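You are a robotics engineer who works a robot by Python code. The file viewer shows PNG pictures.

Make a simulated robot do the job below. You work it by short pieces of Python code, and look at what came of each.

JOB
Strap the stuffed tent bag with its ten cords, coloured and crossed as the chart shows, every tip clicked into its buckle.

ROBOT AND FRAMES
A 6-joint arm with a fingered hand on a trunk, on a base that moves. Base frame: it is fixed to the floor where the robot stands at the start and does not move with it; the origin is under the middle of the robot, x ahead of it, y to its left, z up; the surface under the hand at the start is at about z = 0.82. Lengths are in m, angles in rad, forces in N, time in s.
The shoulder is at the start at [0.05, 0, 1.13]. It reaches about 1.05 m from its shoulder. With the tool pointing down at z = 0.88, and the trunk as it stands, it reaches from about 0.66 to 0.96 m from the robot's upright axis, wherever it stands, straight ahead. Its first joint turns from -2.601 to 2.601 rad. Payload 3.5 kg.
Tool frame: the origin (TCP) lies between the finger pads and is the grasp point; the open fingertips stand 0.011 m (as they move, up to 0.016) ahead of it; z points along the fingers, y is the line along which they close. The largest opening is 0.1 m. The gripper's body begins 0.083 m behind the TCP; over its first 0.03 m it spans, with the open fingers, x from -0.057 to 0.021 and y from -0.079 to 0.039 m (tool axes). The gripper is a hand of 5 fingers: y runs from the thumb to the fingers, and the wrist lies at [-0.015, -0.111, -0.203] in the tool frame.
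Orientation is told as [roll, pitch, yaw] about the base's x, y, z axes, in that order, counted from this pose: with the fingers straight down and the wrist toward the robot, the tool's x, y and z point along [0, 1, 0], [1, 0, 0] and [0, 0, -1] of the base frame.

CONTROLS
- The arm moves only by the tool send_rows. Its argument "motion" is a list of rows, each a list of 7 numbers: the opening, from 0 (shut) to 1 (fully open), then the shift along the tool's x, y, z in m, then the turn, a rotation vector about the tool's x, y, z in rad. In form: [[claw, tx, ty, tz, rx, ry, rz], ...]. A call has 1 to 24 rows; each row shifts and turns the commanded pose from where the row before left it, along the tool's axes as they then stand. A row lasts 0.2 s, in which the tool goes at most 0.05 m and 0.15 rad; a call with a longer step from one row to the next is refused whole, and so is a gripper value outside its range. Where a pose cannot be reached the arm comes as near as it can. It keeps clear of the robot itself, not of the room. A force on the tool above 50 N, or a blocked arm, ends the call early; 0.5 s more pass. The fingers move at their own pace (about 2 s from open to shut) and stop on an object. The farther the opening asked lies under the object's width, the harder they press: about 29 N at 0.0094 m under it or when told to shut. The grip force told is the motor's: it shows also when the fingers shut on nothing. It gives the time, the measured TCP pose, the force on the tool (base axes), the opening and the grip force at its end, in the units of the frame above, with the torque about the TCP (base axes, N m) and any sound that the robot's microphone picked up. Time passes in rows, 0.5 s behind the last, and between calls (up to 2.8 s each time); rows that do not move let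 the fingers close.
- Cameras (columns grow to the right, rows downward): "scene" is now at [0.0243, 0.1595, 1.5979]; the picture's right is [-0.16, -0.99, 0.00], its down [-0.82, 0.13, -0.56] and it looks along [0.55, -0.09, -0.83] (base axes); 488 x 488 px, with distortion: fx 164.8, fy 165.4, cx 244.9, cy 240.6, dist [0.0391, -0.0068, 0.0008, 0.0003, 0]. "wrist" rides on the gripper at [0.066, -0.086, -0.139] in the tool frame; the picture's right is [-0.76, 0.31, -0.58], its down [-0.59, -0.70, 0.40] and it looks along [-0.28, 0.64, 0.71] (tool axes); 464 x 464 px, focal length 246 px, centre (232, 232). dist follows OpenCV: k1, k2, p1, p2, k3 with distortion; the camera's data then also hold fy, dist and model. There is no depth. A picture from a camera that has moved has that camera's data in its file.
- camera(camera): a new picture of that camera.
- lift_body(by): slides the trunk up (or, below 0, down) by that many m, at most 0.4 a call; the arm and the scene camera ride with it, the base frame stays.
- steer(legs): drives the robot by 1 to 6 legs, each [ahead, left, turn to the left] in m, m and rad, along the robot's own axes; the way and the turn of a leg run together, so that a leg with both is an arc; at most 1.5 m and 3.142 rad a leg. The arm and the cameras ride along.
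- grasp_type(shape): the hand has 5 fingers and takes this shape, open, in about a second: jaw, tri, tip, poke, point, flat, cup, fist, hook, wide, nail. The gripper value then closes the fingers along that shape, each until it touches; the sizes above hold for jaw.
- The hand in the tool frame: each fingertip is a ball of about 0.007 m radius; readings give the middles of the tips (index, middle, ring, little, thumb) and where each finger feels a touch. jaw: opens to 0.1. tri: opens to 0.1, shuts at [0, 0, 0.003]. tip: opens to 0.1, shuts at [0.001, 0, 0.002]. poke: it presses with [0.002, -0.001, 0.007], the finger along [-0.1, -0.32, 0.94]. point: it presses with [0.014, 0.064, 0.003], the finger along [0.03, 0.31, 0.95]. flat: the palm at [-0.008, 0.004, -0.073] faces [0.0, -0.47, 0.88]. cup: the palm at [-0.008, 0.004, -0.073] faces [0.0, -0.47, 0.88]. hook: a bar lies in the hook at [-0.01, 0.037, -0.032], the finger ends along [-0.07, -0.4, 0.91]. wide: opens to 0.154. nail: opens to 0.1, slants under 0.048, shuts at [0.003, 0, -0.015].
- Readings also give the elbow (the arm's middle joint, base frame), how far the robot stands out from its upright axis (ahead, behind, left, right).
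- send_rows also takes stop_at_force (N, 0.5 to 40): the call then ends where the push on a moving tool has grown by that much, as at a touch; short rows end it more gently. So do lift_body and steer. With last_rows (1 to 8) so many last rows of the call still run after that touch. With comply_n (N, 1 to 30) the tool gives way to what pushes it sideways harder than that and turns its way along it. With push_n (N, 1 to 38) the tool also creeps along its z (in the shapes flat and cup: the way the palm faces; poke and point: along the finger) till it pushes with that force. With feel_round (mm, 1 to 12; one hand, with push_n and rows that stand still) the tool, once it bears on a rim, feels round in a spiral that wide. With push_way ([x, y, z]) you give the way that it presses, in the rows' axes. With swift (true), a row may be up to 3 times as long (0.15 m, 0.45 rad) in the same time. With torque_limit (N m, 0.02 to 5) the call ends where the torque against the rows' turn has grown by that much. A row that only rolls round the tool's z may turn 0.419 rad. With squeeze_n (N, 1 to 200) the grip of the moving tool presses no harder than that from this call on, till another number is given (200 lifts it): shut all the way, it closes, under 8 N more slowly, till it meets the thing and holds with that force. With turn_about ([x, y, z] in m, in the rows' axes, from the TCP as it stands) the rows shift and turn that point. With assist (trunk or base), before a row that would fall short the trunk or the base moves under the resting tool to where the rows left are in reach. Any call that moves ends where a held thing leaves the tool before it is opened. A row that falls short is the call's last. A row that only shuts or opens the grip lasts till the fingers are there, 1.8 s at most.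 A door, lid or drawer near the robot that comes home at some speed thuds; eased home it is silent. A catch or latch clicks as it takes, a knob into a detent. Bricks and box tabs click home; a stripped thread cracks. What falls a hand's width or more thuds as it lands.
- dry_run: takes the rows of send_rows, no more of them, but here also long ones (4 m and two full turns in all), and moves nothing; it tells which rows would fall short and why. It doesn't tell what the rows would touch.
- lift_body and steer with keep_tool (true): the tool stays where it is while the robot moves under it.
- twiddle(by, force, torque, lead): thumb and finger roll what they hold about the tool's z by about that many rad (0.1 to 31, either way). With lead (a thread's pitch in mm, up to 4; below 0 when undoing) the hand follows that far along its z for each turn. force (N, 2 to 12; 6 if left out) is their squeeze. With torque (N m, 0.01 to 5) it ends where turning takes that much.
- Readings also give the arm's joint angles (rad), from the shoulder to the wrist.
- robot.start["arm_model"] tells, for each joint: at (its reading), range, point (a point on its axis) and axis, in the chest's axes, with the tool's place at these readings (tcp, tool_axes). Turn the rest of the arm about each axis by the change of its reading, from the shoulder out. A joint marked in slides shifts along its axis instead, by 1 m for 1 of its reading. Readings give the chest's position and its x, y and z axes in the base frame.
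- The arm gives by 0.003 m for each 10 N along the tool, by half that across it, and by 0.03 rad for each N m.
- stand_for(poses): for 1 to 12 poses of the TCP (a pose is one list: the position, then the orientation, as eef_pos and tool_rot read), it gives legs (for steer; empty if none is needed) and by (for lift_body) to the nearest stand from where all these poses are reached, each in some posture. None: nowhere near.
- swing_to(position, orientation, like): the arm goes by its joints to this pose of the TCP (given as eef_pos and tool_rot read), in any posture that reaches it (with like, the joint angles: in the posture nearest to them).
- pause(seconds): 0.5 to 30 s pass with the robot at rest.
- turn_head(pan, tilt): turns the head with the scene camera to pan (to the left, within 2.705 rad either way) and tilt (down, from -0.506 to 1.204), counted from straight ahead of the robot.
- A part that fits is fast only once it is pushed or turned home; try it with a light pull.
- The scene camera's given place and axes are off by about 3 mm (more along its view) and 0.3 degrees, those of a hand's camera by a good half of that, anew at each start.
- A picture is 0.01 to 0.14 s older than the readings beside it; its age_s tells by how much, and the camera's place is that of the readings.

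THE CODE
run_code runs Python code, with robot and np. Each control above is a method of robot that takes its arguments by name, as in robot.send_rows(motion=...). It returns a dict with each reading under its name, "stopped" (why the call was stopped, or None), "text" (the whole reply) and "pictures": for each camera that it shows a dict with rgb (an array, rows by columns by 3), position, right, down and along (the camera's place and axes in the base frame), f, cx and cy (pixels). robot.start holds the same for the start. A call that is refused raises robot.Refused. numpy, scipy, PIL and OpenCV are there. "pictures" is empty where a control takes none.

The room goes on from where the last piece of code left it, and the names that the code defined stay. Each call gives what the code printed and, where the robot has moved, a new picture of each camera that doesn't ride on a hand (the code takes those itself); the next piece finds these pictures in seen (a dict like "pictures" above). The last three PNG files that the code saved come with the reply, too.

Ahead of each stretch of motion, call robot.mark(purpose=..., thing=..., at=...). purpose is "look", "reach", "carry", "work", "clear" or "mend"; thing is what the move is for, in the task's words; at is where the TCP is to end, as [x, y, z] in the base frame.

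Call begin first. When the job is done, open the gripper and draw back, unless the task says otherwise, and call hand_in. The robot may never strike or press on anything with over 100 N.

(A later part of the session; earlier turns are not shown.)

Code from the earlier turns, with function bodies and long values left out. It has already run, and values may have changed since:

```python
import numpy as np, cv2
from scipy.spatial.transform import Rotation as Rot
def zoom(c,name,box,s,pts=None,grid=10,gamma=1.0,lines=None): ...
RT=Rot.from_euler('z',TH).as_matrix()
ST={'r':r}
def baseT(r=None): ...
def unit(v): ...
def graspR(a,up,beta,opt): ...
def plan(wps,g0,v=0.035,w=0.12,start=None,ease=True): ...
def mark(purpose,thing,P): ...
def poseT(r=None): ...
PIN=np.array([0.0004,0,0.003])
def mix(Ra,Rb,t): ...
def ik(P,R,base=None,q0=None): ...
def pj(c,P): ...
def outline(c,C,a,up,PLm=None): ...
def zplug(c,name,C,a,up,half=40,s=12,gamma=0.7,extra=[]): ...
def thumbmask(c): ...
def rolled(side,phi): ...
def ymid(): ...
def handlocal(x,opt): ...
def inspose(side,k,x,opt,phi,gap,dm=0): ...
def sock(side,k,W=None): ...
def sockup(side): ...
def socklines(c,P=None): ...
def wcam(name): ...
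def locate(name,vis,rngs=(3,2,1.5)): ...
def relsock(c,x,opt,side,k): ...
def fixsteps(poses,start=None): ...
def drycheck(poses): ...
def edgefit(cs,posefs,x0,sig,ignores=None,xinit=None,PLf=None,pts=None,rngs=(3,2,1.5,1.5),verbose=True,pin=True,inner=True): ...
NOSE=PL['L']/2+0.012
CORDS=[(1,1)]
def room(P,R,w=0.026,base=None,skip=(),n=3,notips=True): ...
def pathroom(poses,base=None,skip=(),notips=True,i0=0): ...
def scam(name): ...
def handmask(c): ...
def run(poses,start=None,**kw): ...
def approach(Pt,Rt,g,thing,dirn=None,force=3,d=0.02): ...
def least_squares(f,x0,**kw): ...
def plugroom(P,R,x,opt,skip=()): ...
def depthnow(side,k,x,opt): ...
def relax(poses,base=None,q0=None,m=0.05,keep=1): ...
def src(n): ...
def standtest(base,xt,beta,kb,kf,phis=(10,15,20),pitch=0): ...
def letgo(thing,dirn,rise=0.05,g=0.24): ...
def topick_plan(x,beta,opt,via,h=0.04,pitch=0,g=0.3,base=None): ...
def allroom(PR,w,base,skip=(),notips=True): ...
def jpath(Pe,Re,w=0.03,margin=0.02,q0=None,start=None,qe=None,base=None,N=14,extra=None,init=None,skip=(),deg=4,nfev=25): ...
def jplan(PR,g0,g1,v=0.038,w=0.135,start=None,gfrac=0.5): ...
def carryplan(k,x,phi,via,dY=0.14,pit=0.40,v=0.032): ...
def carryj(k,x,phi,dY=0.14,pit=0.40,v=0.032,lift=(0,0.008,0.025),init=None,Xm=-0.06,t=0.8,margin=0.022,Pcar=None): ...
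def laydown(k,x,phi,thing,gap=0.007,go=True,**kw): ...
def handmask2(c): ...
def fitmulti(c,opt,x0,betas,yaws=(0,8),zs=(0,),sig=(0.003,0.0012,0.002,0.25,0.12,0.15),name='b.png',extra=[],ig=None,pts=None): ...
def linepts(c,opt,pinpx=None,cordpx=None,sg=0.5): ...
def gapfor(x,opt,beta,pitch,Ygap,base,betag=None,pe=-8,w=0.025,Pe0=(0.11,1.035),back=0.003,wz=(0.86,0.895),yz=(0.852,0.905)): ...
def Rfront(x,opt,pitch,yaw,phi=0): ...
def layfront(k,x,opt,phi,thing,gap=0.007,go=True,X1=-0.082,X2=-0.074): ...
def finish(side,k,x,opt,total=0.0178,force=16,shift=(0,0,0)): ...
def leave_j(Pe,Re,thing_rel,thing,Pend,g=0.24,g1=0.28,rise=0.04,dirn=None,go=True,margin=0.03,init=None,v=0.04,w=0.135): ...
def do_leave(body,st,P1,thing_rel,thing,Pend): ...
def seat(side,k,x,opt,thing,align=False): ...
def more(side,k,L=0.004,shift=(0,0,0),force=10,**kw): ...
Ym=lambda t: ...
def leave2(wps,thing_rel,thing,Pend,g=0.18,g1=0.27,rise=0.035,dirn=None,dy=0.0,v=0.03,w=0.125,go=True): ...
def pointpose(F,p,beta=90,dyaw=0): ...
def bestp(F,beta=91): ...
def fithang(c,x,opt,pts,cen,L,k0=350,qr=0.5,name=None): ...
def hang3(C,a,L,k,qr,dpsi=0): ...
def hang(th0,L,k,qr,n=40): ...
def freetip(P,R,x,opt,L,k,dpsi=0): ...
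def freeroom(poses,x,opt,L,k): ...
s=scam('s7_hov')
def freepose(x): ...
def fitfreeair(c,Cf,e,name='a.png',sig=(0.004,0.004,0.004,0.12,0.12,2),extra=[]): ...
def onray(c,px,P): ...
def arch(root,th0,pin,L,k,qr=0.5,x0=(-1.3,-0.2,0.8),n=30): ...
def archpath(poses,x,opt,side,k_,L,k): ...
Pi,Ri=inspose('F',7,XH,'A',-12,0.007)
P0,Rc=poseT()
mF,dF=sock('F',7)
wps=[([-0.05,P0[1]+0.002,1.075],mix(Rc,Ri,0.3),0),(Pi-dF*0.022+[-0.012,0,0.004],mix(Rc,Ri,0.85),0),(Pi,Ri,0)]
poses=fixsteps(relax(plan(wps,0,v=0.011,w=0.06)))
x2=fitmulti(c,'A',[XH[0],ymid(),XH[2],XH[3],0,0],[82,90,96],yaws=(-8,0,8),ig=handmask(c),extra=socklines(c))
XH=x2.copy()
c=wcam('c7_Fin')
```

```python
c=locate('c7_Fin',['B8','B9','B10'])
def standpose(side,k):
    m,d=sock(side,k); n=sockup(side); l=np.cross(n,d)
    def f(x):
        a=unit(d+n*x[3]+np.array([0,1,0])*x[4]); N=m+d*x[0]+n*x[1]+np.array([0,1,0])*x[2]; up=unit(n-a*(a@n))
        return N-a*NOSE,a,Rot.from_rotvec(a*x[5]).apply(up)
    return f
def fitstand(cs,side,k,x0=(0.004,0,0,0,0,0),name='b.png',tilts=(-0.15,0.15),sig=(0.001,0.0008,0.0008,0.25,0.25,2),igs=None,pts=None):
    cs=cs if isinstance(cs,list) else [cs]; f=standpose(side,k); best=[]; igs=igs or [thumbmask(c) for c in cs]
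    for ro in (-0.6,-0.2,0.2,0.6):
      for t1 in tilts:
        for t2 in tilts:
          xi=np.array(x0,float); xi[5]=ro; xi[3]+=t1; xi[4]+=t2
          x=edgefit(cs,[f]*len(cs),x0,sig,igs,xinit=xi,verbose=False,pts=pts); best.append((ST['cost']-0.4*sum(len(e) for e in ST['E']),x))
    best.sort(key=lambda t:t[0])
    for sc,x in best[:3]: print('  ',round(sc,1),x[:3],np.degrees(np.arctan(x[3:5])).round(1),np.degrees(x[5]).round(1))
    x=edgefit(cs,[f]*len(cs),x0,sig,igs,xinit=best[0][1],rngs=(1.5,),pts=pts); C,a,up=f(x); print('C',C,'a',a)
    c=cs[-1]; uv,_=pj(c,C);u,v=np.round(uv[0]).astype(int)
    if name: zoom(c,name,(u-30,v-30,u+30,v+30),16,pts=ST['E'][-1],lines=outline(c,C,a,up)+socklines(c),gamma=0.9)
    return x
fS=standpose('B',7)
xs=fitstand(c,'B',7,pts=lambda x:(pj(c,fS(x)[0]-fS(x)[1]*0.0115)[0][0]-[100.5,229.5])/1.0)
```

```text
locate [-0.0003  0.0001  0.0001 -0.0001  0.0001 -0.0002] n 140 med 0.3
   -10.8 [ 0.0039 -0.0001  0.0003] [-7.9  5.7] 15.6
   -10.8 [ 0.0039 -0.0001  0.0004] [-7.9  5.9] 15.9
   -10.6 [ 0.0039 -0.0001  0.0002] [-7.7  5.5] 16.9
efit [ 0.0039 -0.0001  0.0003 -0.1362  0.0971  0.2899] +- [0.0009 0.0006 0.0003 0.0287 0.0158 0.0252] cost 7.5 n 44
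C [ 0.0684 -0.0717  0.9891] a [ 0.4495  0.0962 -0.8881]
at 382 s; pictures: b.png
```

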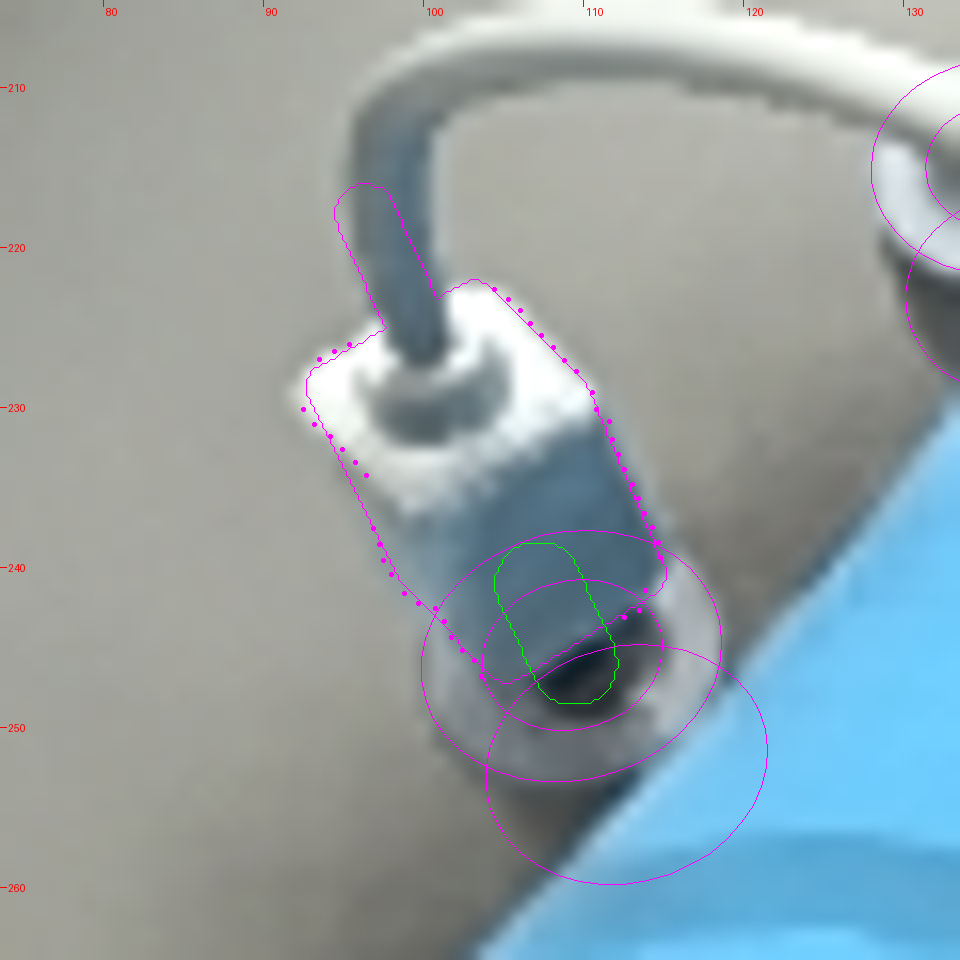

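```python
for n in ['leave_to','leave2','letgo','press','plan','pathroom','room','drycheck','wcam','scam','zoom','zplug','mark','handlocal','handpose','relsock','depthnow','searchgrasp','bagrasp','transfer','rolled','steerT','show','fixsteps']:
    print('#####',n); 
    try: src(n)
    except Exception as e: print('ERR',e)
print(poseT(), baseT()); print(xs, fS(xs))
```

```text
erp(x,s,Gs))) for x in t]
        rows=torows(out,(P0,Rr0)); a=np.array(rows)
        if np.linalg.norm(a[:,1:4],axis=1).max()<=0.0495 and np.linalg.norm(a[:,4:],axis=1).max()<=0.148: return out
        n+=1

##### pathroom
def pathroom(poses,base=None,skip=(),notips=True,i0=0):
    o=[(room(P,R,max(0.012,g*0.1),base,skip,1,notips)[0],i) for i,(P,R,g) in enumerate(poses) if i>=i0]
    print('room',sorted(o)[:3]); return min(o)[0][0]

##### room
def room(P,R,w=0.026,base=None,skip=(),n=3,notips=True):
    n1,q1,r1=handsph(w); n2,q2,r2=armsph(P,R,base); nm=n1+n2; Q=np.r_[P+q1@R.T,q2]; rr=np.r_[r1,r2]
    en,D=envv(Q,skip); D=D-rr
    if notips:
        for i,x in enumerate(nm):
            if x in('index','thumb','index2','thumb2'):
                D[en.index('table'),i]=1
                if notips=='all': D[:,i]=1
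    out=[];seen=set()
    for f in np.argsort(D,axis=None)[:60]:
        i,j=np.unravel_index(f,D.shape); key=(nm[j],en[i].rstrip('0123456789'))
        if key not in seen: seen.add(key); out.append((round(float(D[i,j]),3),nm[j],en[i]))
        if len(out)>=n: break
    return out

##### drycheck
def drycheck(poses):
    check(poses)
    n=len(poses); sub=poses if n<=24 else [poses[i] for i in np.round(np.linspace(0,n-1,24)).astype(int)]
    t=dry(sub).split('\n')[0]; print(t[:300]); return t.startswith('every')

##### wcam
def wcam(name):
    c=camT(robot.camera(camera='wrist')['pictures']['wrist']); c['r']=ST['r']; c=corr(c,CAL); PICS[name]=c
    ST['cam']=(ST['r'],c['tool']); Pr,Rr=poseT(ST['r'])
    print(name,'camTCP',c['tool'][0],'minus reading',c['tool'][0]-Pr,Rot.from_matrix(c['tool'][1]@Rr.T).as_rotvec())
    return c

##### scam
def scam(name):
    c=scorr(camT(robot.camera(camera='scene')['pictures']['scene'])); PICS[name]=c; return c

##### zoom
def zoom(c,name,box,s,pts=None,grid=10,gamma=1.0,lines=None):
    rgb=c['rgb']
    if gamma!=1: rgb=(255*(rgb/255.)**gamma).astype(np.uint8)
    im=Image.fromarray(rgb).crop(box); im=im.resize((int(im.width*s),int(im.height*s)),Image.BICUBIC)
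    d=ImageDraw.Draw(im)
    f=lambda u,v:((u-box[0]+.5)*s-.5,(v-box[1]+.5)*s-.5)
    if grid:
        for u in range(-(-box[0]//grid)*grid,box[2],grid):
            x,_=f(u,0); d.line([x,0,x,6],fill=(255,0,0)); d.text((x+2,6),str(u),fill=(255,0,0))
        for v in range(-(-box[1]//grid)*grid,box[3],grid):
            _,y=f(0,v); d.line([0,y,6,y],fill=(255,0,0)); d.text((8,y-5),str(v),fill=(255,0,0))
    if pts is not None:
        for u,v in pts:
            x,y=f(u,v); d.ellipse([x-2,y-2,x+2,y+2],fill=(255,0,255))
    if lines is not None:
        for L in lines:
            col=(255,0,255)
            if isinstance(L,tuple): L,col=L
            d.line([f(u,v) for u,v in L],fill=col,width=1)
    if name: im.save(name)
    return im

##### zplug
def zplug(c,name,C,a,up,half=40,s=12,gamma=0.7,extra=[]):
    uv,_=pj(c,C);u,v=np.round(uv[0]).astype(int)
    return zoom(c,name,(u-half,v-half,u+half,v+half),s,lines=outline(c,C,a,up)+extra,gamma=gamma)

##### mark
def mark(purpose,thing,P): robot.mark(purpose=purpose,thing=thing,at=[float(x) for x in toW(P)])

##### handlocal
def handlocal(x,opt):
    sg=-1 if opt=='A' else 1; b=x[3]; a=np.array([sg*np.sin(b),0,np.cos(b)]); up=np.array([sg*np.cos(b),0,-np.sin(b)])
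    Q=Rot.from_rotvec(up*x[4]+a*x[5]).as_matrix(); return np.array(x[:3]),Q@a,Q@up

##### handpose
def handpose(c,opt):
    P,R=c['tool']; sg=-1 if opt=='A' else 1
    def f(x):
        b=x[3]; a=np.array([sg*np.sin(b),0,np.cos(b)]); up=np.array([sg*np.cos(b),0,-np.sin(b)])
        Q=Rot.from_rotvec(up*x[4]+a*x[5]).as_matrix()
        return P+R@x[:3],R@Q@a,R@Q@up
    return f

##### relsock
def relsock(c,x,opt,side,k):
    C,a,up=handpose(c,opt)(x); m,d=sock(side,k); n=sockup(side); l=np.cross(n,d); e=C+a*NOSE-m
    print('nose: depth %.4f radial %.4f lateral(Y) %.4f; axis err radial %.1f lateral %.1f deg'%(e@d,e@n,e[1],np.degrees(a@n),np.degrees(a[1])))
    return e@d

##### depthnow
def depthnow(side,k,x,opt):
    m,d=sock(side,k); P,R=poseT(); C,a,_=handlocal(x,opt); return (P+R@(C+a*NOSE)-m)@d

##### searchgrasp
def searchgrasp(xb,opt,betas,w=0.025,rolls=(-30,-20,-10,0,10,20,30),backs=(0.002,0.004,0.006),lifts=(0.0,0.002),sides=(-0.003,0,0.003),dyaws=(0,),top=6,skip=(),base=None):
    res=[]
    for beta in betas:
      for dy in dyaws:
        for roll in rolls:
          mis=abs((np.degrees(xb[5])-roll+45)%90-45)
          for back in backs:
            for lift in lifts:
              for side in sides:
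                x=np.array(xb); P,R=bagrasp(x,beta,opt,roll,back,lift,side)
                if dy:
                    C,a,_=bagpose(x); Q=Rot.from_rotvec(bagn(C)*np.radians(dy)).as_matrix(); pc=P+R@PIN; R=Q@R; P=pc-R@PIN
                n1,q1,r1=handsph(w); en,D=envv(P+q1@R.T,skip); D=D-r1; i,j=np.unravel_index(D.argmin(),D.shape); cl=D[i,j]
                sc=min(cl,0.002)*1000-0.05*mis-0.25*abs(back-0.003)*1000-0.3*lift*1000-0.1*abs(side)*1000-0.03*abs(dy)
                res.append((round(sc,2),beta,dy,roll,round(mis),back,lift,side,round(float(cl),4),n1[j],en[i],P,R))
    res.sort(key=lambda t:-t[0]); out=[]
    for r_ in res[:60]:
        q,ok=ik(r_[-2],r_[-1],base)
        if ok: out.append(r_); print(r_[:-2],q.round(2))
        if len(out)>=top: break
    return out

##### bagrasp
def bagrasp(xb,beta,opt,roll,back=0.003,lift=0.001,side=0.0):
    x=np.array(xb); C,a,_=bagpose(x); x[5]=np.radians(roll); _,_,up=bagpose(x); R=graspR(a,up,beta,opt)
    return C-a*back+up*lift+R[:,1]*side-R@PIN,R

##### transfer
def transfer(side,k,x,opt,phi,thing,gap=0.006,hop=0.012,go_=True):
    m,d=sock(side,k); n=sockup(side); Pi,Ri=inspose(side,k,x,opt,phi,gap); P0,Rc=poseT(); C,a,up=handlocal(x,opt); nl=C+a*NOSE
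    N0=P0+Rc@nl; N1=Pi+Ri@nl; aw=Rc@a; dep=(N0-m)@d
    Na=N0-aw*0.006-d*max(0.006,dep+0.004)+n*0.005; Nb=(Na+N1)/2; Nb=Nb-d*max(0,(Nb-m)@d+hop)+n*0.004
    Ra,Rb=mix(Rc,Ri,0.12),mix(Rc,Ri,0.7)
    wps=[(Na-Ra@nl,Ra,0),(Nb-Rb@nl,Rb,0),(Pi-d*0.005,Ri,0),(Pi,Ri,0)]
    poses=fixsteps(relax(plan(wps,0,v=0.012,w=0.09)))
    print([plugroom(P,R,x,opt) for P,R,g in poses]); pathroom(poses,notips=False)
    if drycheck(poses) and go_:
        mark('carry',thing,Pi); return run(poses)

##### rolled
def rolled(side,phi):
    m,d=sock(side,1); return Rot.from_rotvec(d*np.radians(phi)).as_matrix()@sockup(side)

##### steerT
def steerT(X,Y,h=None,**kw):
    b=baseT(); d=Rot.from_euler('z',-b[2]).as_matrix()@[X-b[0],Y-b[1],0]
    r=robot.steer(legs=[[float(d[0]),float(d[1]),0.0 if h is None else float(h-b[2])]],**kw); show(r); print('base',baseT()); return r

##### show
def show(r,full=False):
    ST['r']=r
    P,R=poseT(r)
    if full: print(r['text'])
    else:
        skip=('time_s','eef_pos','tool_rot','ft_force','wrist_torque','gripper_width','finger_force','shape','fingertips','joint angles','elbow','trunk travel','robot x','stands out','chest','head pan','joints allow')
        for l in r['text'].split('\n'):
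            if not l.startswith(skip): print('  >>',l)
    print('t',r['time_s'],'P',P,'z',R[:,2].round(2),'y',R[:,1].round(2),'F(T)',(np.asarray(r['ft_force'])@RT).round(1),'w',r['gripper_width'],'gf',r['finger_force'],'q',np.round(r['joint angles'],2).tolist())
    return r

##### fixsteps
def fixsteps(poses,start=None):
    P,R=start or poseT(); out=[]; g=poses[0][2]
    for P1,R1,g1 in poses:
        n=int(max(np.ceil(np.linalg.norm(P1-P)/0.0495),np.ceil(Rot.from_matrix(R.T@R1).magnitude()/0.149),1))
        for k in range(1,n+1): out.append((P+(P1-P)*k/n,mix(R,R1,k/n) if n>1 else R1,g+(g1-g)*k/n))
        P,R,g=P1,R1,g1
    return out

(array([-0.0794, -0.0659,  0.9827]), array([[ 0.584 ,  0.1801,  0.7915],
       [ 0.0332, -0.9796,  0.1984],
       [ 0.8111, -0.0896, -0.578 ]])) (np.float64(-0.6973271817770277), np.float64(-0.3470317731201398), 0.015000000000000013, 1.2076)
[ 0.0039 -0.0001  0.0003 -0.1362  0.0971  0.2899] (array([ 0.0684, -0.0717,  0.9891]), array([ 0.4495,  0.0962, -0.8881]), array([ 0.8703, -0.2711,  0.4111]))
at 382 s; pictures: none, as the robot has not moved
```

```python
c=wcam(); zoom(c,'a.png',(0,0,464,464),2,lines=socklines(c)); s=scam(); zoom(s,'b.png',(100,100,400,400),3)
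```

```text
Traceback (most recent call last):
  File "code196", line 1, in <module>
    c=wcam(); zoom(c,'a.png',(0,0,464,464),2,lines=socklines(c)); s=scam(); zoom(s,'b.png',(100,100,400,400),3)
TypeError: wcam() missing 1 required positional argument: 'name'
at 382 s; pictures: none, as the robot has not moved
```

```python
c=wcam('s7'); zoom(c,'a.png',(0,0,464,464),2,lines=socklines(c)); s=scam('s7s'); zoom(s,'b.png',(100,100,400,400),3)
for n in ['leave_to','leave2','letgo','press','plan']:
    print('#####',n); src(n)
```

```text
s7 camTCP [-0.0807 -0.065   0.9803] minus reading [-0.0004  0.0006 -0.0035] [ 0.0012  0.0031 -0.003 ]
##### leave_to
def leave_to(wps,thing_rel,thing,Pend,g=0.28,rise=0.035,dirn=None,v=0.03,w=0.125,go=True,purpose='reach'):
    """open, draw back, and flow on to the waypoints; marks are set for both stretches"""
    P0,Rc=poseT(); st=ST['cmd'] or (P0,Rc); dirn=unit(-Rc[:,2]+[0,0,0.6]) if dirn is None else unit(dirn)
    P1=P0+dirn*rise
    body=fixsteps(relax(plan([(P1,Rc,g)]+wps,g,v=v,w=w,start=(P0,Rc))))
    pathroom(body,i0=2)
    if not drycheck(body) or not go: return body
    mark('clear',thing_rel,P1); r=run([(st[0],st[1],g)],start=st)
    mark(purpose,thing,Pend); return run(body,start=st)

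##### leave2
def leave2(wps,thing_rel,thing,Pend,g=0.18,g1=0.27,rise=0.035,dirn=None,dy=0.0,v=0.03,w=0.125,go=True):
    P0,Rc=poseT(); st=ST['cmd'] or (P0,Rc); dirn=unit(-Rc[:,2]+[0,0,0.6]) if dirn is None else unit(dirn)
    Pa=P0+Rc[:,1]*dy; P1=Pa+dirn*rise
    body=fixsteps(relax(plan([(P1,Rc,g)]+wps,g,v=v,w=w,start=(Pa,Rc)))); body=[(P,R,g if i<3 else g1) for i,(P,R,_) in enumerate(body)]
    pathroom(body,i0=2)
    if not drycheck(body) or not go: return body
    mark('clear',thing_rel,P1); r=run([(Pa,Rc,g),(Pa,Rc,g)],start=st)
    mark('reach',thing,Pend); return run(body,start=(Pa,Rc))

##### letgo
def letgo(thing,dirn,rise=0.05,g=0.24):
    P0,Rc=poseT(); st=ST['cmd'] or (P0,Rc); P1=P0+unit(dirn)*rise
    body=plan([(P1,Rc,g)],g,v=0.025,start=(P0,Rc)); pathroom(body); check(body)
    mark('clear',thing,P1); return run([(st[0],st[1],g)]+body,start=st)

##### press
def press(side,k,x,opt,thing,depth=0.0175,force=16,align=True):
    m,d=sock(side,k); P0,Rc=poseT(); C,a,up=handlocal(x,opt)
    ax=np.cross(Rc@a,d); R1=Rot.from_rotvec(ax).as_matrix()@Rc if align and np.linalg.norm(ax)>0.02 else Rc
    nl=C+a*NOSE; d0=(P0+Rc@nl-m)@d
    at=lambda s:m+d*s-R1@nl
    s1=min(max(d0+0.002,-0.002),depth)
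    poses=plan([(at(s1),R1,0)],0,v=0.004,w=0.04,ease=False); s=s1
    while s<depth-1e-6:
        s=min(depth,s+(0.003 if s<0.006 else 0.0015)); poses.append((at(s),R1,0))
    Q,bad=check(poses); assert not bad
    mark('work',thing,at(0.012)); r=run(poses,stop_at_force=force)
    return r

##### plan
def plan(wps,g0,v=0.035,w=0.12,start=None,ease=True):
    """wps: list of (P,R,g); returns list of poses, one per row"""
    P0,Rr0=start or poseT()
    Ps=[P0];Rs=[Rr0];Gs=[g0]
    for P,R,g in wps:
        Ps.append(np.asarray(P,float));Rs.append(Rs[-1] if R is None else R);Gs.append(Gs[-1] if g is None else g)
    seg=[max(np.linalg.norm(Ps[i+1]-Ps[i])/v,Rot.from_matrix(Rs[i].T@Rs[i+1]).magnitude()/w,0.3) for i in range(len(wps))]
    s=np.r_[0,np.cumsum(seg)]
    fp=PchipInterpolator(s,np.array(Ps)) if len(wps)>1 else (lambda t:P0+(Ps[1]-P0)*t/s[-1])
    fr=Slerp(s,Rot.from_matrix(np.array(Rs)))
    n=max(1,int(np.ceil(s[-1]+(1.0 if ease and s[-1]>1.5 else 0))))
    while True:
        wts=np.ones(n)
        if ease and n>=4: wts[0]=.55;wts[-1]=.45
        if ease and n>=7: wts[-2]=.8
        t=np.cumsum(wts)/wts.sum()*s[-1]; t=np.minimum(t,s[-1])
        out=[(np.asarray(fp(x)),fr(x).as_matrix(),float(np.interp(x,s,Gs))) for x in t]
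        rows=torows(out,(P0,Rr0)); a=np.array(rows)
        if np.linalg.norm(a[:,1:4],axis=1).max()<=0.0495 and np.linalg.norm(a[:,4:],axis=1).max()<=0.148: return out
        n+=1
at 382 s; pictures: a.png, b.png
```

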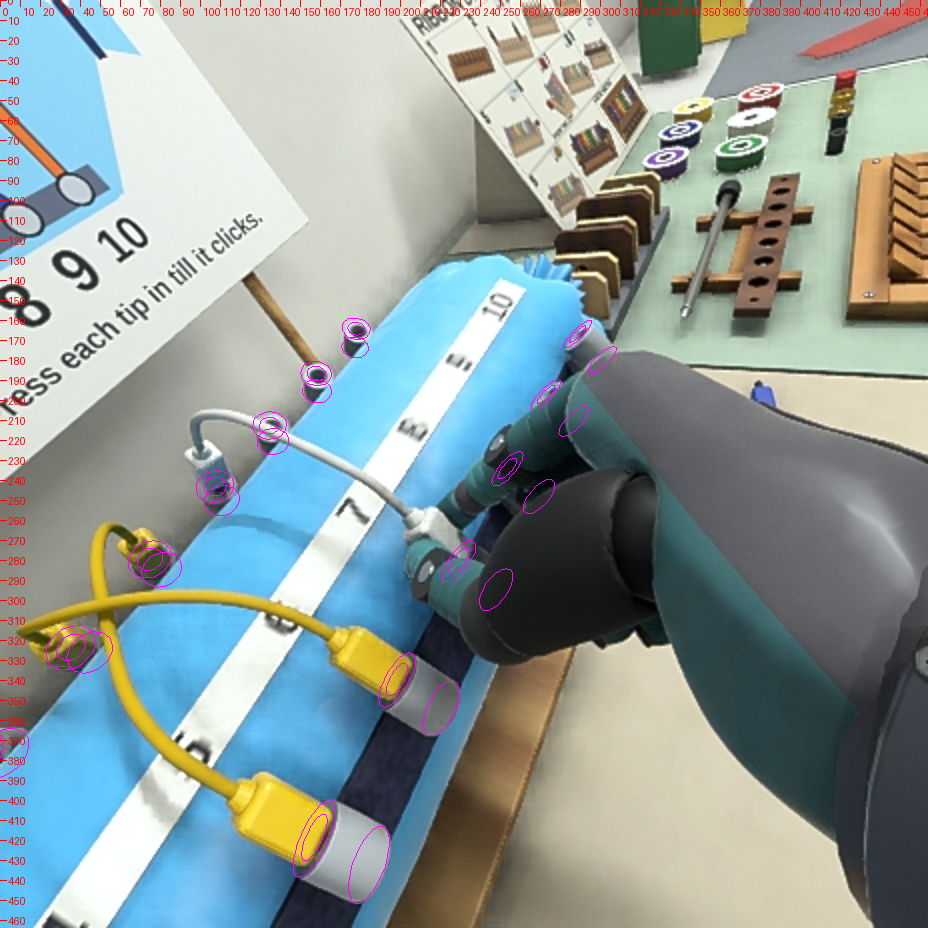

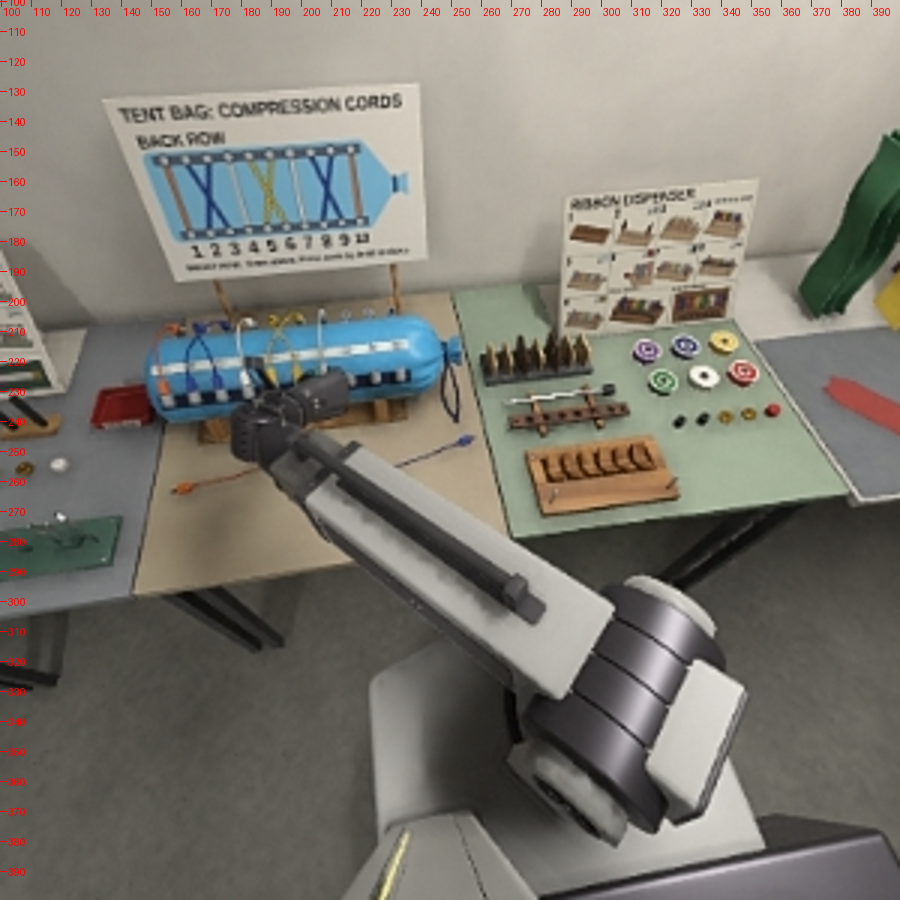

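```python
print(PIN,NOSE); C,a,up=fS(xs); m,d=sock('B',7); print(m,d,sockup('B'))
for beta in (38,42,45,50,55):
  for phi in (5,10,15,20):
    u=rolled('B',phi); R=graspR(a,u,beta,'A'); P=C-a*0.003-R@PIN
    q,ok=ik(P,R,None,np.array([-0.15,1.5,0,0.3,0.8,-1.4,-1.2]))
    R2=graspR(d,u,beta,'A'); P2=m+d*0.0135-d*(NOSE+0.003)-R2@PIN; q2,ok2=ik(P2,R2,None,q)
    print(beta,phi,ok,q.round(2),room(P,R,0.026,n=2,notips=False),'|',ok2,q2.round(2),room(P2,R2,0.012,n=2,notips=False))
print('plug roll vs sockup', np.degrees(np.arctan2(np.cross(sockup('B'),up)@d, sockup('B')@up)))
```

```text
[0.0004 0.     0.003 ] 0.0235
[ 0.0769 -0.0697  0.9714] [ 0.5678  0.0006 -0.8231] [0.8231 0.0009 0.5678]
38 5 False [-0.16  1.53  0.    0.3   0.79 -1.56 -1.33] [(0.009, 'thumb', 'bag'), (0.014, 'index', 'bag')] | True [-0.19  1.54  0.    0.27  0.69 -1.41 -1.34] [(0.005, 'thumb', 'B7'), (0.005, 'thumb', 'bag')]
38 10 False [-0.15  1.52  0.    0.29  0.83 -1.51 -1.29] [(0.007, 'thumb', 'bag'), (0.014, 'index', 'plugB6')] | True [-0.18  1.53  0.    0.26  0.74 -1.36 -1.31] [(0.003, 'thumb', 'bag'), (0.005, 'thumb', 'B7')]
38 15 True [-0.14  1.51  0.    0.28  0.87 -1.45 -1.26] [(0.005, 'thumb', 'bag'), (0.014, 'thumb2', 'bag')] | True [-0.17  1.52  0.    0.25  0.78 -1.31 -1.28] [(0.002, 'thumb', 'bag'), (0.005, 'thumb', 'B7')]
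38 20 True [-0.13  1.5   0.    0.27  0.91 -1.4  -1.22] [(0.003, 'thumb', 'bag'), (0.012, 'thumb2', 'bag')] | True [-0.16  1.51  0.    0.24  0.82 -1.25 -1.25] [(0.001, 'thumb', 'bag'), (0.005, 'thumb', 'B7')]
42 5 False [-0.16  1.53  0.    0.31  0.8  -1.61 -1.3 ] [(0.009, 'thumb', 'bag'), (0.013, 'index', 'bag')] | True [-0.19  1.53  0.    0.29  0.7  -1.47 -1.31] [(0.005, 'thumb', 'B7'), (0.005, 'thumb', 'bag')]
42 10 False [-0.15  1.52  0.    0.3   0.84 -1.56 -1.26] [(0.007, 'thumb', 'bag'), (0.014, 'index', 'plugB6')] | True [-0.17  1.52  0.    0.27  0.75 -1.42 -1.28] [(0.003, 'thumb', 'bag'), (0.005, 'thumb', 'B7')]
42 15 False [-0.14  1.51  0.    0.29  0.89 -1.51 -1.22] [(0.005, 'thumb', 'bag'), (0.014, 'thumb2', 'bag')] | True [-0.16  1.51  0.    0.26  0.8  -1.36 -1.25] [(0.002, 'thumb', 'bag'), (0.005, 'thumb', 'B7')]
42 20 True [-0.13  1.5   0.    0.28  0.93 -1.45 -1.19] [(0.003, 'thumb', 'bag'), (0.012, 'thumb2', 'bag')] | True [-0.15  1.5   0.    0.25  0.85 -1.31 -1.22] [(0.001, 'thumb', 'bag'), (0.005, 'thumb', 'B7')]
45 5 False [-0.16  1.52  0.    0.32  0.81 -1.65 -1.27] [(0.009, 'thumb', 'bag'), (0.013, 'index', 'bag')] | False [-0.18  1.53  0.    0.3   0.72 -1.51 -1.28] [(0.005, 'thumb', 'B7'), (0.005, 'thumb', 'bag')]
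45 10 False [-0.15  1.51  0.    0.31  0.86 -1.6  -1.23] [(0.007, 'thumb', 'bag'), (0.014, 'index', 'plugB6')] | True [-0.17  1.52  0.    0.28  0.76 -1.46 -1.25] [(0.003, 'thumb', 'bag'), (0.005, 'thumb', 'B7')]
45 15 False [-0.13  1.5   0.    0.3   0.9  -1.55 -1.2 ] [(0.005, 'thumb', 'bag'), (0.015, 'thumb2', 'bag')] | True [-0.16  1.51  0.    0.27  0.81 -1.4  -1.23] [(0.002, 'thumb', 'bag'), (0.005, 'thumb', 'B7')]
45 20 True [-0.12  1.49  0.    0.29  0.95 -1.49 -1.17] [(0.003, 'thumb', 'bag'), (0.012, 'thumb2', 'bag')] | True [-0.15  1.5   0.    0.26  0.86 -1.35 -1.2 ] [(0.001, 'thumb', 'bag'), (0.005, 'thumb', 'B7')]
50 5 False [-0.16  1.51  0.    0.34  0.83 -1.71 -1.22] [(0.009, 'thumb', 'bag'), (0.011, 'j6', 'chart')] | False [-0.18  1.52  0.    0.31  0.74 -1.58 -1.24] [(0.005, 'thumb', 'bag'), (0.005, 'thumb', 'B7')]
50 10 False [-0.14  1.5   0.    0.33  0.88 -1.66 -1.19] [(0.007, 'thumb', 'bag'), (0.014, 'index', 'plugB6')] | False [-0.16  1.52  0.    0.3   0.79 -1.52 -1.21] [(0.003, 'thumb', 'bag'), (0.005, 'thumb', 'B7')]
50 15 False [-0.13  1.49  0.    0.32  0.93 -1.61 -1.16] [(0.005, 'thumb', 'bag'), (0.015, 'index', 'plugB6')] | True [-0.15  1.51  0.    0.29  0.84 -1.47 -1.19] [(0.002, 'thumb', 'bag'), (0.005, 'thumb', 'B7')]
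50 20 False [-0.12  1.48  0.    0.3   0.97 -1.55 -1.12] [(0.003, 'thumb', 'bag'), (0.012, 'thumb2', 'bag')] | True [-0.14  1.49  0.    0.28  0.89 -1.42 -1.16] [(0.001, 'thumb', 'bag'), (0.005, 'thumb', 'B7')]
55 5 False [-0.16  1.5   0.    0.36  0.86 -1.77 -1.17] [(-0.006, 'j6', 'chart'), (0.002, 'wrist', 'chart')] | False [-0.17  1.52  0.    0.33  0.76 -1.64 -1.19] [(0.005, 'thumb', 'bag'), (0.005, 'thumb', 'B7')]
55 10 False [-0.14  1.49  0.    0.35  0.91 -1.72 -1.14] [(0.002, 'j6', 'chart'), (0.007, 'thumb', 'bag')] | False [-0.16  1.51  0.    0.32  0.81 -1.59 -1.17] [(0.003, 'thumb', 'bag'), (0.005, 'thumb', 'B7')]
55 15 False [-0.13  1.48  0.    0.33  0.96 -1.67 -1.11] [(0.005, 'thumb', 'bag'), (0.01, 'j6', 'chart')] | False [-0.14  1.5   0.    0.31  0.87 -1.54 -1.15] [(0.002, 'thumb', 'bag'), (0.005, 'thumb', 'B7')]
55 20 False [-0.11  1.47  0.    0.32  1.01 -1.61 -1.08] [(0.003, 'thumb', 'bag'), (0.013, 'thumb2', 'bag')] | True [-0.13  1.49  0.    0.29  0.92 -1.48 -1.13] [(0.001, 'thumb', 'bag'), (0.005, 'thumb', 'B7')]
plug roll vs sockup 15.990118796766147
at 382 s; pictures: none, as the robot has not moved
```

```python
QB=np.array([-0.15,1.5,0,0.3,0.8,-1.4,-1.2])
u=rolled('B',15); Rg=graspR(a,u,38,'A'); Pg=C-a*0.003-Rg@PIN
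for dv in [(0,0,0.04),(0.01,0,0.04),(-0.005,0,0.035)]:
    for Rx in (Rg,graspR(d,u,40,'A')):
        q,ok=ik(Pg+dv,Rx,None,QB); print(dv,ok,q.round(2),room(Pg+dv,Rx,0.028,n=3,notips=False))
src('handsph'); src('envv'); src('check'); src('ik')
```

```text
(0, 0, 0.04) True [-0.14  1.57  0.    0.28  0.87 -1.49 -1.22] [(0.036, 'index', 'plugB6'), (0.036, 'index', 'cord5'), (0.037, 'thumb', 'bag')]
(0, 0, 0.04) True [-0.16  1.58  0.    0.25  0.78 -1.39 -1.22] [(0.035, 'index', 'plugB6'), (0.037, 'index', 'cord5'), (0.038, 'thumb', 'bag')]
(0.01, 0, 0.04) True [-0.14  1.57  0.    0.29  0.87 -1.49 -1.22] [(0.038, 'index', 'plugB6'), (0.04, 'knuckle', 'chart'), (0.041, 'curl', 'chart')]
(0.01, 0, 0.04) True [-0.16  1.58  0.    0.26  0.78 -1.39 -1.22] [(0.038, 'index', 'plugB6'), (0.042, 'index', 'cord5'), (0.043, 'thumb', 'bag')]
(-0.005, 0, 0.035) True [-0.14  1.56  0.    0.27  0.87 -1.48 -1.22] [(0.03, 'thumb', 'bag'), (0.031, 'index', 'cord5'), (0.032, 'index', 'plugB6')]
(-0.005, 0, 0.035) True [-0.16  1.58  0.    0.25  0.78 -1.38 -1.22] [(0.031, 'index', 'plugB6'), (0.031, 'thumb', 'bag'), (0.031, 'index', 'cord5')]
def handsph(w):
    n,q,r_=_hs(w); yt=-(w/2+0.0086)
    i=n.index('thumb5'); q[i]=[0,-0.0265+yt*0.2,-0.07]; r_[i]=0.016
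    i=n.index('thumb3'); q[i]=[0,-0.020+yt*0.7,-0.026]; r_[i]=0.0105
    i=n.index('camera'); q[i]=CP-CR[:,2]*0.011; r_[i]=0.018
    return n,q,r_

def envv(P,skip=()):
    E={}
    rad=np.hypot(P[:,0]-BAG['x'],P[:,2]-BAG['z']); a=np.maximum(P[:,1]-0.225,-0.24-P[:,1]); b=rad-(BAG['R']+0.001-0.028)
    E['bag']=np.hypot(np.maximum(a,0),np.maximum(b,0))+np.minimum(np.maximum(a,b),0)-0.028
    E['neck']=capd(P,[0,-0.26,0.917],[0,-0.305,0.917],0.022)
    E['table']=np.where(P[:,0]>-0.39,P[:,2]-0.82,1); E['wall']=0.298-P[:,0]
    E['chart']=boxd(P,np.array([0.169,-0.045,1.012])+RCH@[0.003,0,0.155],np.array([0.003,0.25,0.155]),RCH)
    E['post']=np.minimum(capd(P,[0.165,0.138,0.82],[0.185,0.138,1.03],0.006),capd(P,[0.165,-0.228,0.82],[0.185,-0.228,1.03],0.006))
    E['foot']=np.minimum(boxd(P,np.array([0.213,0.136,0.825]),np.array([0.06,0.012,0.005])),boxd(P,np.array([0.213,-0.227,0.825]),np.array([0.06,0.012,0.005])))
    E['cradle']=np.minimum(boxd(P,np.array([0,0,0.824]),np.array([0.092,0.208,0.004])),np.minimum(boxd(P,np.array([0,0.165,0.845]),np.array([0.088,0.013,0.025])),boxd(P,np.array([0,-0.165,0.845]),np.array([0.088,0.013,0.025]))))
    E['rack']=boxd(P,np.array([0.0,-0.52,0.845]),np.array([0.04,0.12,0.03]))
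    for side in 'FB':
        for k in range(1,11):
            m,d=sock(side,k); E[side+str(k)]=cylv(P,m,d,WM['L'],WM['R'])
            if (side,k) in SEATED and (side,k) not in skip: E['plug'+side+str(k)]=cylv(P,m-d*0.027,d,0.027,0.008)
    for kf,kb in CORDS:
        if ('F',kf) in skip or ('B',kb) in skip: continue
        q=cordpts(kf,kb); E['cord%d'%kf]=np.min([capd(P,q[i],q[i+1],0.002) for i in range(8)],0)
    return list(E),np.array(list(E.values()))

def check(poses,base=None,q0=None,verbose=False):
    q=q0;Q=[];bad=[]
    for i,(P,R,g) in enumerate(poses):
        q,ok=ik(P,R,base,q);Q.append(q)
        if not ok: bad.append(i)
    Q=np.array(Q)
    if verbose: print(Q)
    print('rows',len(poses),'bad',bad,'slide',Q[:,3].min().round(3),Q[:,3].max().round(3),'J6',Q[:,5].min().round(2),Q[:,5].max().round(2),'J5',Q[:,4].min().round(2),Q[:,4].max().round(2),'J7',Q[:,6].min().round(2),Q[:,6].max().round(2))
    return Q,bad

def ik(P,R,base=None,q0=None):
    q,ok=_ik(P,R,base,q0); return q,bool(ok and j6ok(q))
at 382 s; pictures: none, as the robot has not moved
```

```python
if (7,7) not in CORDS: CORDS.append((7,7))
P0,Rc=poseT(); st=ST['cmd']
dirn=unit(-Rc[:,2]*0.6+np.array([0,0,1.0])); P1=P0+dirn*0.05
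Pe=Pg+np.array([0.004,0,0.048]); Re=mix(Rg,graspR(d,u,40,'A'),0.4)
ex=lambda t,Ps,Rs: np.maximum(0,np.minimum(1.085,1.02+0.35*np.minimum(t,1-t))-Ps[:,2])*6
PR=jpath(Pe,Re,w=0.026,margin=0.03,start=(P1,Rc),qe=QB,extra=ex,N=20,deg=5)
for P,R in PR[::2]: print(P,R[:,2].round(2),room(P,R,0.026,n=2,notips=False))
wps=[(P,R,0.2) for P,R in PR]
body=fixsteps(plan(wps,0.2,v=0.04,w=0.14,start=(P0,Rc))); body=[(P,R,0.2 if i<4 else 0.27) for i,(P,R,_) in enumerate(body)]
pathroom(body,i0=2,notips=False); ok=drycheck(body)
print([room(P,R,0.02,n=2,notips=False) for P,R,g in [(P0,Rc,0)]+body[:4]])
```

```text
[-0.0972 -0.0691  1.0273] [ 0.79  0.2  -0.58] [(0.029, 'index', 'plugF7'), (0.034, 'index', 'cord7')]
[-0.0708 -0.064   1.0601] [ 0.71  0.31 -0.64] [(0.04, 'index', 'cord7'), (0.051, 'thumb', 'cord6')]
[-0.0474 -0.0593  1.0845] [ 0.6   0.41 -0.69] [(0.055, 'index', 'cord7'), (0.062, 'thumb', 'cord6')]
[-0.0305 -0.0574  1.0975] [ 0.46  0.47 -0.75] [(0.066, 'index', 'cord7'), (0.07, 'thumb', 'cord7')]
[-0.0163 -0.0594  1.103 ] [ 0.34  0.49 -0.8 ] [(0.069, 'thumb', 'cord7'), (0.072, 'index', 'cord7')]
[-0.0015 -0.0633  1.1033] [ 0.23  0.49 -0.84] [(0.065, 'thumb', 'cord7'), (0.074, 'index', 'cord7')]
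[ 0.0141 -0.0653  1.1002] [ 0.14  0.48 -0.87] [(0.059, 'thumb', 'cord7'), (0.069, 'thumb2', 'cord7')]
[ 0.0296 -0.0643  1.0949] [ 0.06  0.45 -0.89] [(0.053, 'thumb', 'cord7'), (0.063, 'thumb2', 'cord7')]
[ 0.0443 -0.0641  1.0847] [-0.01  0.4  -0.92] [(0.045, 'thumb', 'cord7'), (0.056, 'thumb2', 'cord7')]
[ 0.0578 -0.0687  1.0661] [-0.09  0.31 -0.95] [(0.036, 'thumb', 'cord7'), (0.048, 'thumb2', 'cord7')]
[ 0.072  -0.0728  1.0425] [-0.14  0.2  -0.97] [(0.03, 'thumb', 'cord7'), (0.037, 'index', 'cord7')]
room [((0.03, 'thumb', 'cord7'), 22), ((0.031, 'thumb', 'cord7'), 21), ((0.033, 'thumb', 'cord7'), 20)]
rows 23 bad [] slide 0.012 0.271 J6 -1.45 -0.64 J5 -1.05 0.86 J7 -1.21 2.82
every row is in reach
[[(-0.004, 'index', 'plugF7'), (0.0, 'index', 'F7')], [(0.011, 'index', 'plugF7'), (0.018, 'index', 'cord7')], [(0.031, 'index', 'plugF7'), (0.036, 'index', 'cord7')], [(0.036, 'index', 'cord7'), (0.041, 'index', 'plugF7')], [(0.042, 'index', 'cord7'), (0.053, 'thumb', 'cord6')]]
at 382 s; pictures: scene
```

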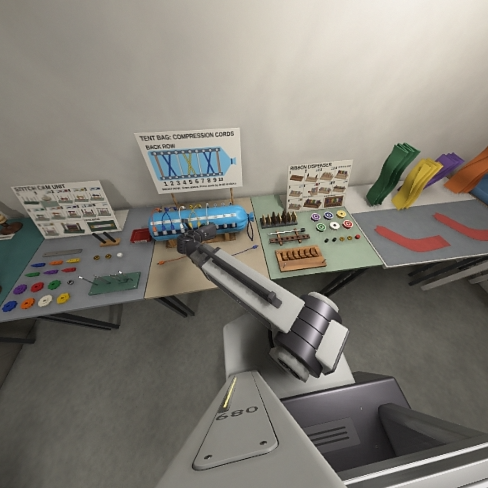

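```python
print(ST['r']['fingertips']); print(ST['r']['gripper_width'], np.asarray(ST['r']['ft_force'])@RT); m7,d7=sock('F',7); print(Rc.T@(m7-d7*0.012-P0), Rc.T@(st[0]-P0))
```

```text
[[0.0042, 0.0184, 0.0036], [-0.009, -0.0147, -0.0491], [-0.023, -0.0201, -0.0551], [-0.0317, -0.0171, -0.0629], [0.0062, -0.0039, 0.0008]]
0.0184 [ 8.3777 -4.3075 10.    ]
[0.006  0.0064 0.0061] [-0.0025 -0.0013 -0.0005]
at 382 s; pictures: none, as the robot has not moved
```

```python
Pa=P0+Rc[:,1]*0.0055-d7*0.001
body=fixsteps(plan([(P+ (Pa-P0)*(1 if i<1 else 0),R,0.2) for i,(P,R) in enumerate(PR)],0.2,v=0.04,w=0.14,start=(Pa,Rc)),(Pa,Rc)); body=[(P,R,0.21 if i<4 else 0.27) for i,(P,R,_) in enumerate(body)]
mark('clear','white cord, front tip in buckle 7',P1)
r=run([(Pa,Rc,0.21),(Pa,Rc,0.21)],start=st); print(r['fingertips'])
mark('reach','white cord, back tip',Pe); r=run(body,start=(Pa,Rc))
```

```text
>> touch: [-, -, -, -, [0.0067, -0.0033, 0.0029]]
t 383.3 P [-0.0782 -0.0696  0.9807] z [ 0.79  0.2  -0.58] y [ 0.18 -0.98 -0.1 ] F(T) [-0.1  3.1  1. ] w 0.0162 gf 0.2 q [-0.71, 1.36, 0.0, 0.04, -1.05, -1.19, 2.83]
[[0.006, 0.0187, 0.004], [-0.0078, -0.0153, -0.048], [-0.0225, -0.0197, -0.0544], [-0.0317, -0.0171, -0.0629], [0.0075, -0.0092, 0.0022]]
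t 388.3 P [ 0.0734 -0.0747  1.0424] z [-0.14  0.2  -0.97] y [0.18 0.97 0.18] F(T) [-0.3 -0.5  0.4] w 0.0247 gf 0.1 q [-0.14, 1.58, 0.0, 0.28, 0.84, -1.47, -1.22]
at 388 s; pictures: scene
```

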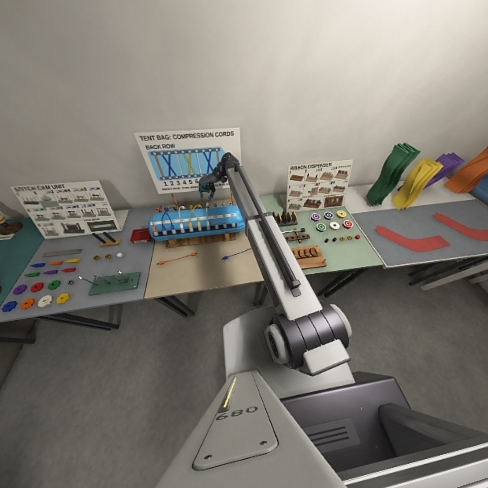

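```python
c=wcam('h7'); zoom(c,'a.png',(0,0,464,464),2,lines=socklines(c))
xs2=fitstand(c,'B',7,x0=xs,name='b.png')
```

```text
h7 camTCP [ 0.0725 -0.0731  1.0441] minus reading [-0.0009  0.0016  0.0017] [ 0.0017 -0.0009  0.0006]
   -7.0 [ 0.0033 -0.0008 -0.0001] [-6.8  0.3] 12.1
   -5.7 [ 0.0029 -0.0008  0.0003] [-7.2  1.2] 13.7
   -5.5 [ 0.0032 -0.0007 -0.    ] [-6.8  0.5] 13.4
efit [ 0.0029 -0.0009  0.0003 -0.1279  0.0201  0.2393] +- [0.0009 0.0005 0.0006 0.0171 0.0264 0.0418] cost 6.4 n 33
C [ 0.067  -0.0699  0.9894] a [ 0.4588  0.0204 -0.8883]
at 388 s; pictures: a.png, b.png
```

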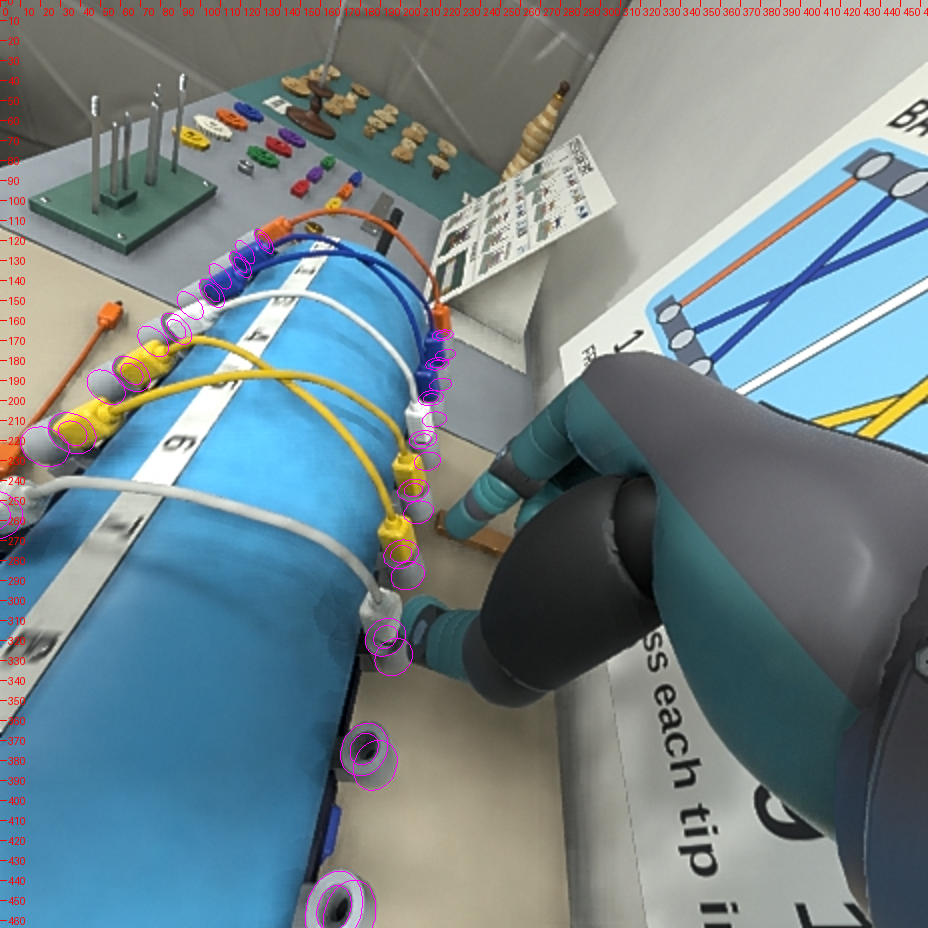

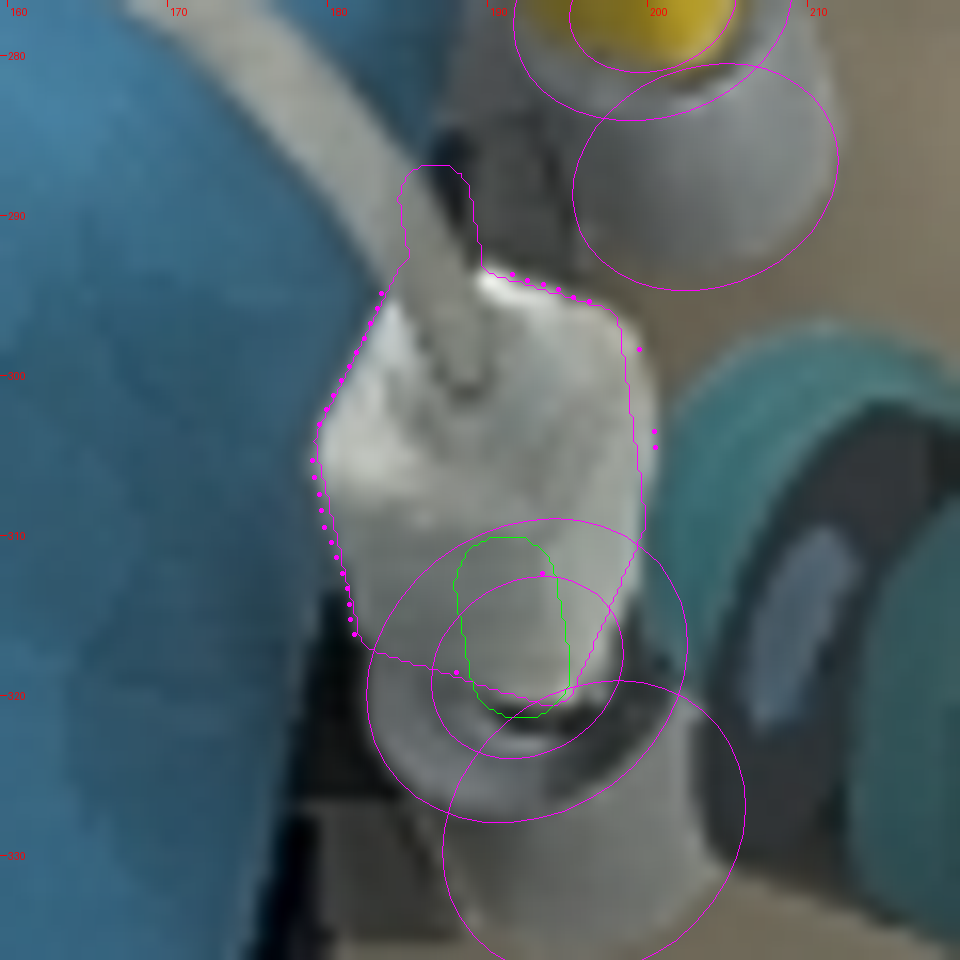

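```python
C,a,up=fS(xs2); u=rolled('B',15); Rg=graspR(a,u,38,'A'); Pg=C-a*0.003-Rg@PIN
print(ik(Pg,Rg), room(Pg,Rg,0.025,n=3,notips=False))
CORDS.remove((7,7))
r=approach(Pg,Rg,0.26,'white cord, back tip',dirn=unit([0.1,0,1]),force=3,d=0.02)
c2=wcam('g7'); zplug(c2,'a.png',C,a,up,half=45,s=10,extra=socklines(c2))
```

```text
(array([-0.1601,  1.5263,  0.    ,  0.2697,  0.8016, -1.4159, -1.2007]), True) [(0.005, 'thumb', 'bag'), (0.011, 'thumb', 'cord7'), (0.012, 'index', 'cord7')]
[(0.019, 'index', 'plugB6'), (0.017, 'index', 'plugB6'), (0.013, 'thumb', 'bag'), (0.009, 'thumb', 'bag'), (0.005, 'thumb', 'bag')]
rows 10 bad [] slide 0.27 0.272 J6 -1.46 -1.42 J5 0.8 0.83 J7 -1.21 -1.18
every row is in reach
t 391.0 P [ 0.0663 -0.0715  0.9932] z [-0.17  0.18 -0.97] y [0.22 0.97 0.14] F(T) [-0.2 -0.6 -0.2] w 0.024 gf 0.1 q [-0.16, 1.52, 0.0, 0.27, 0.81, -1.42, -1.2]
[[0.0001, 0.0204, 0.0045], [-0.0085, -0.0115, -0.0328], [-0.0234, -0.0158, -0.0412], [-0.0327, -0.016, -0.0491], [0.0007, -0.0214, 0.0041]]
g7 camTCP [ 0.0673 -0.0698  0.9949] minus reading [0.001  0.0016 0.0017] [ 0.0041  0.0008 -0.0014]
at 391 s; pictures: scene, a.png
```

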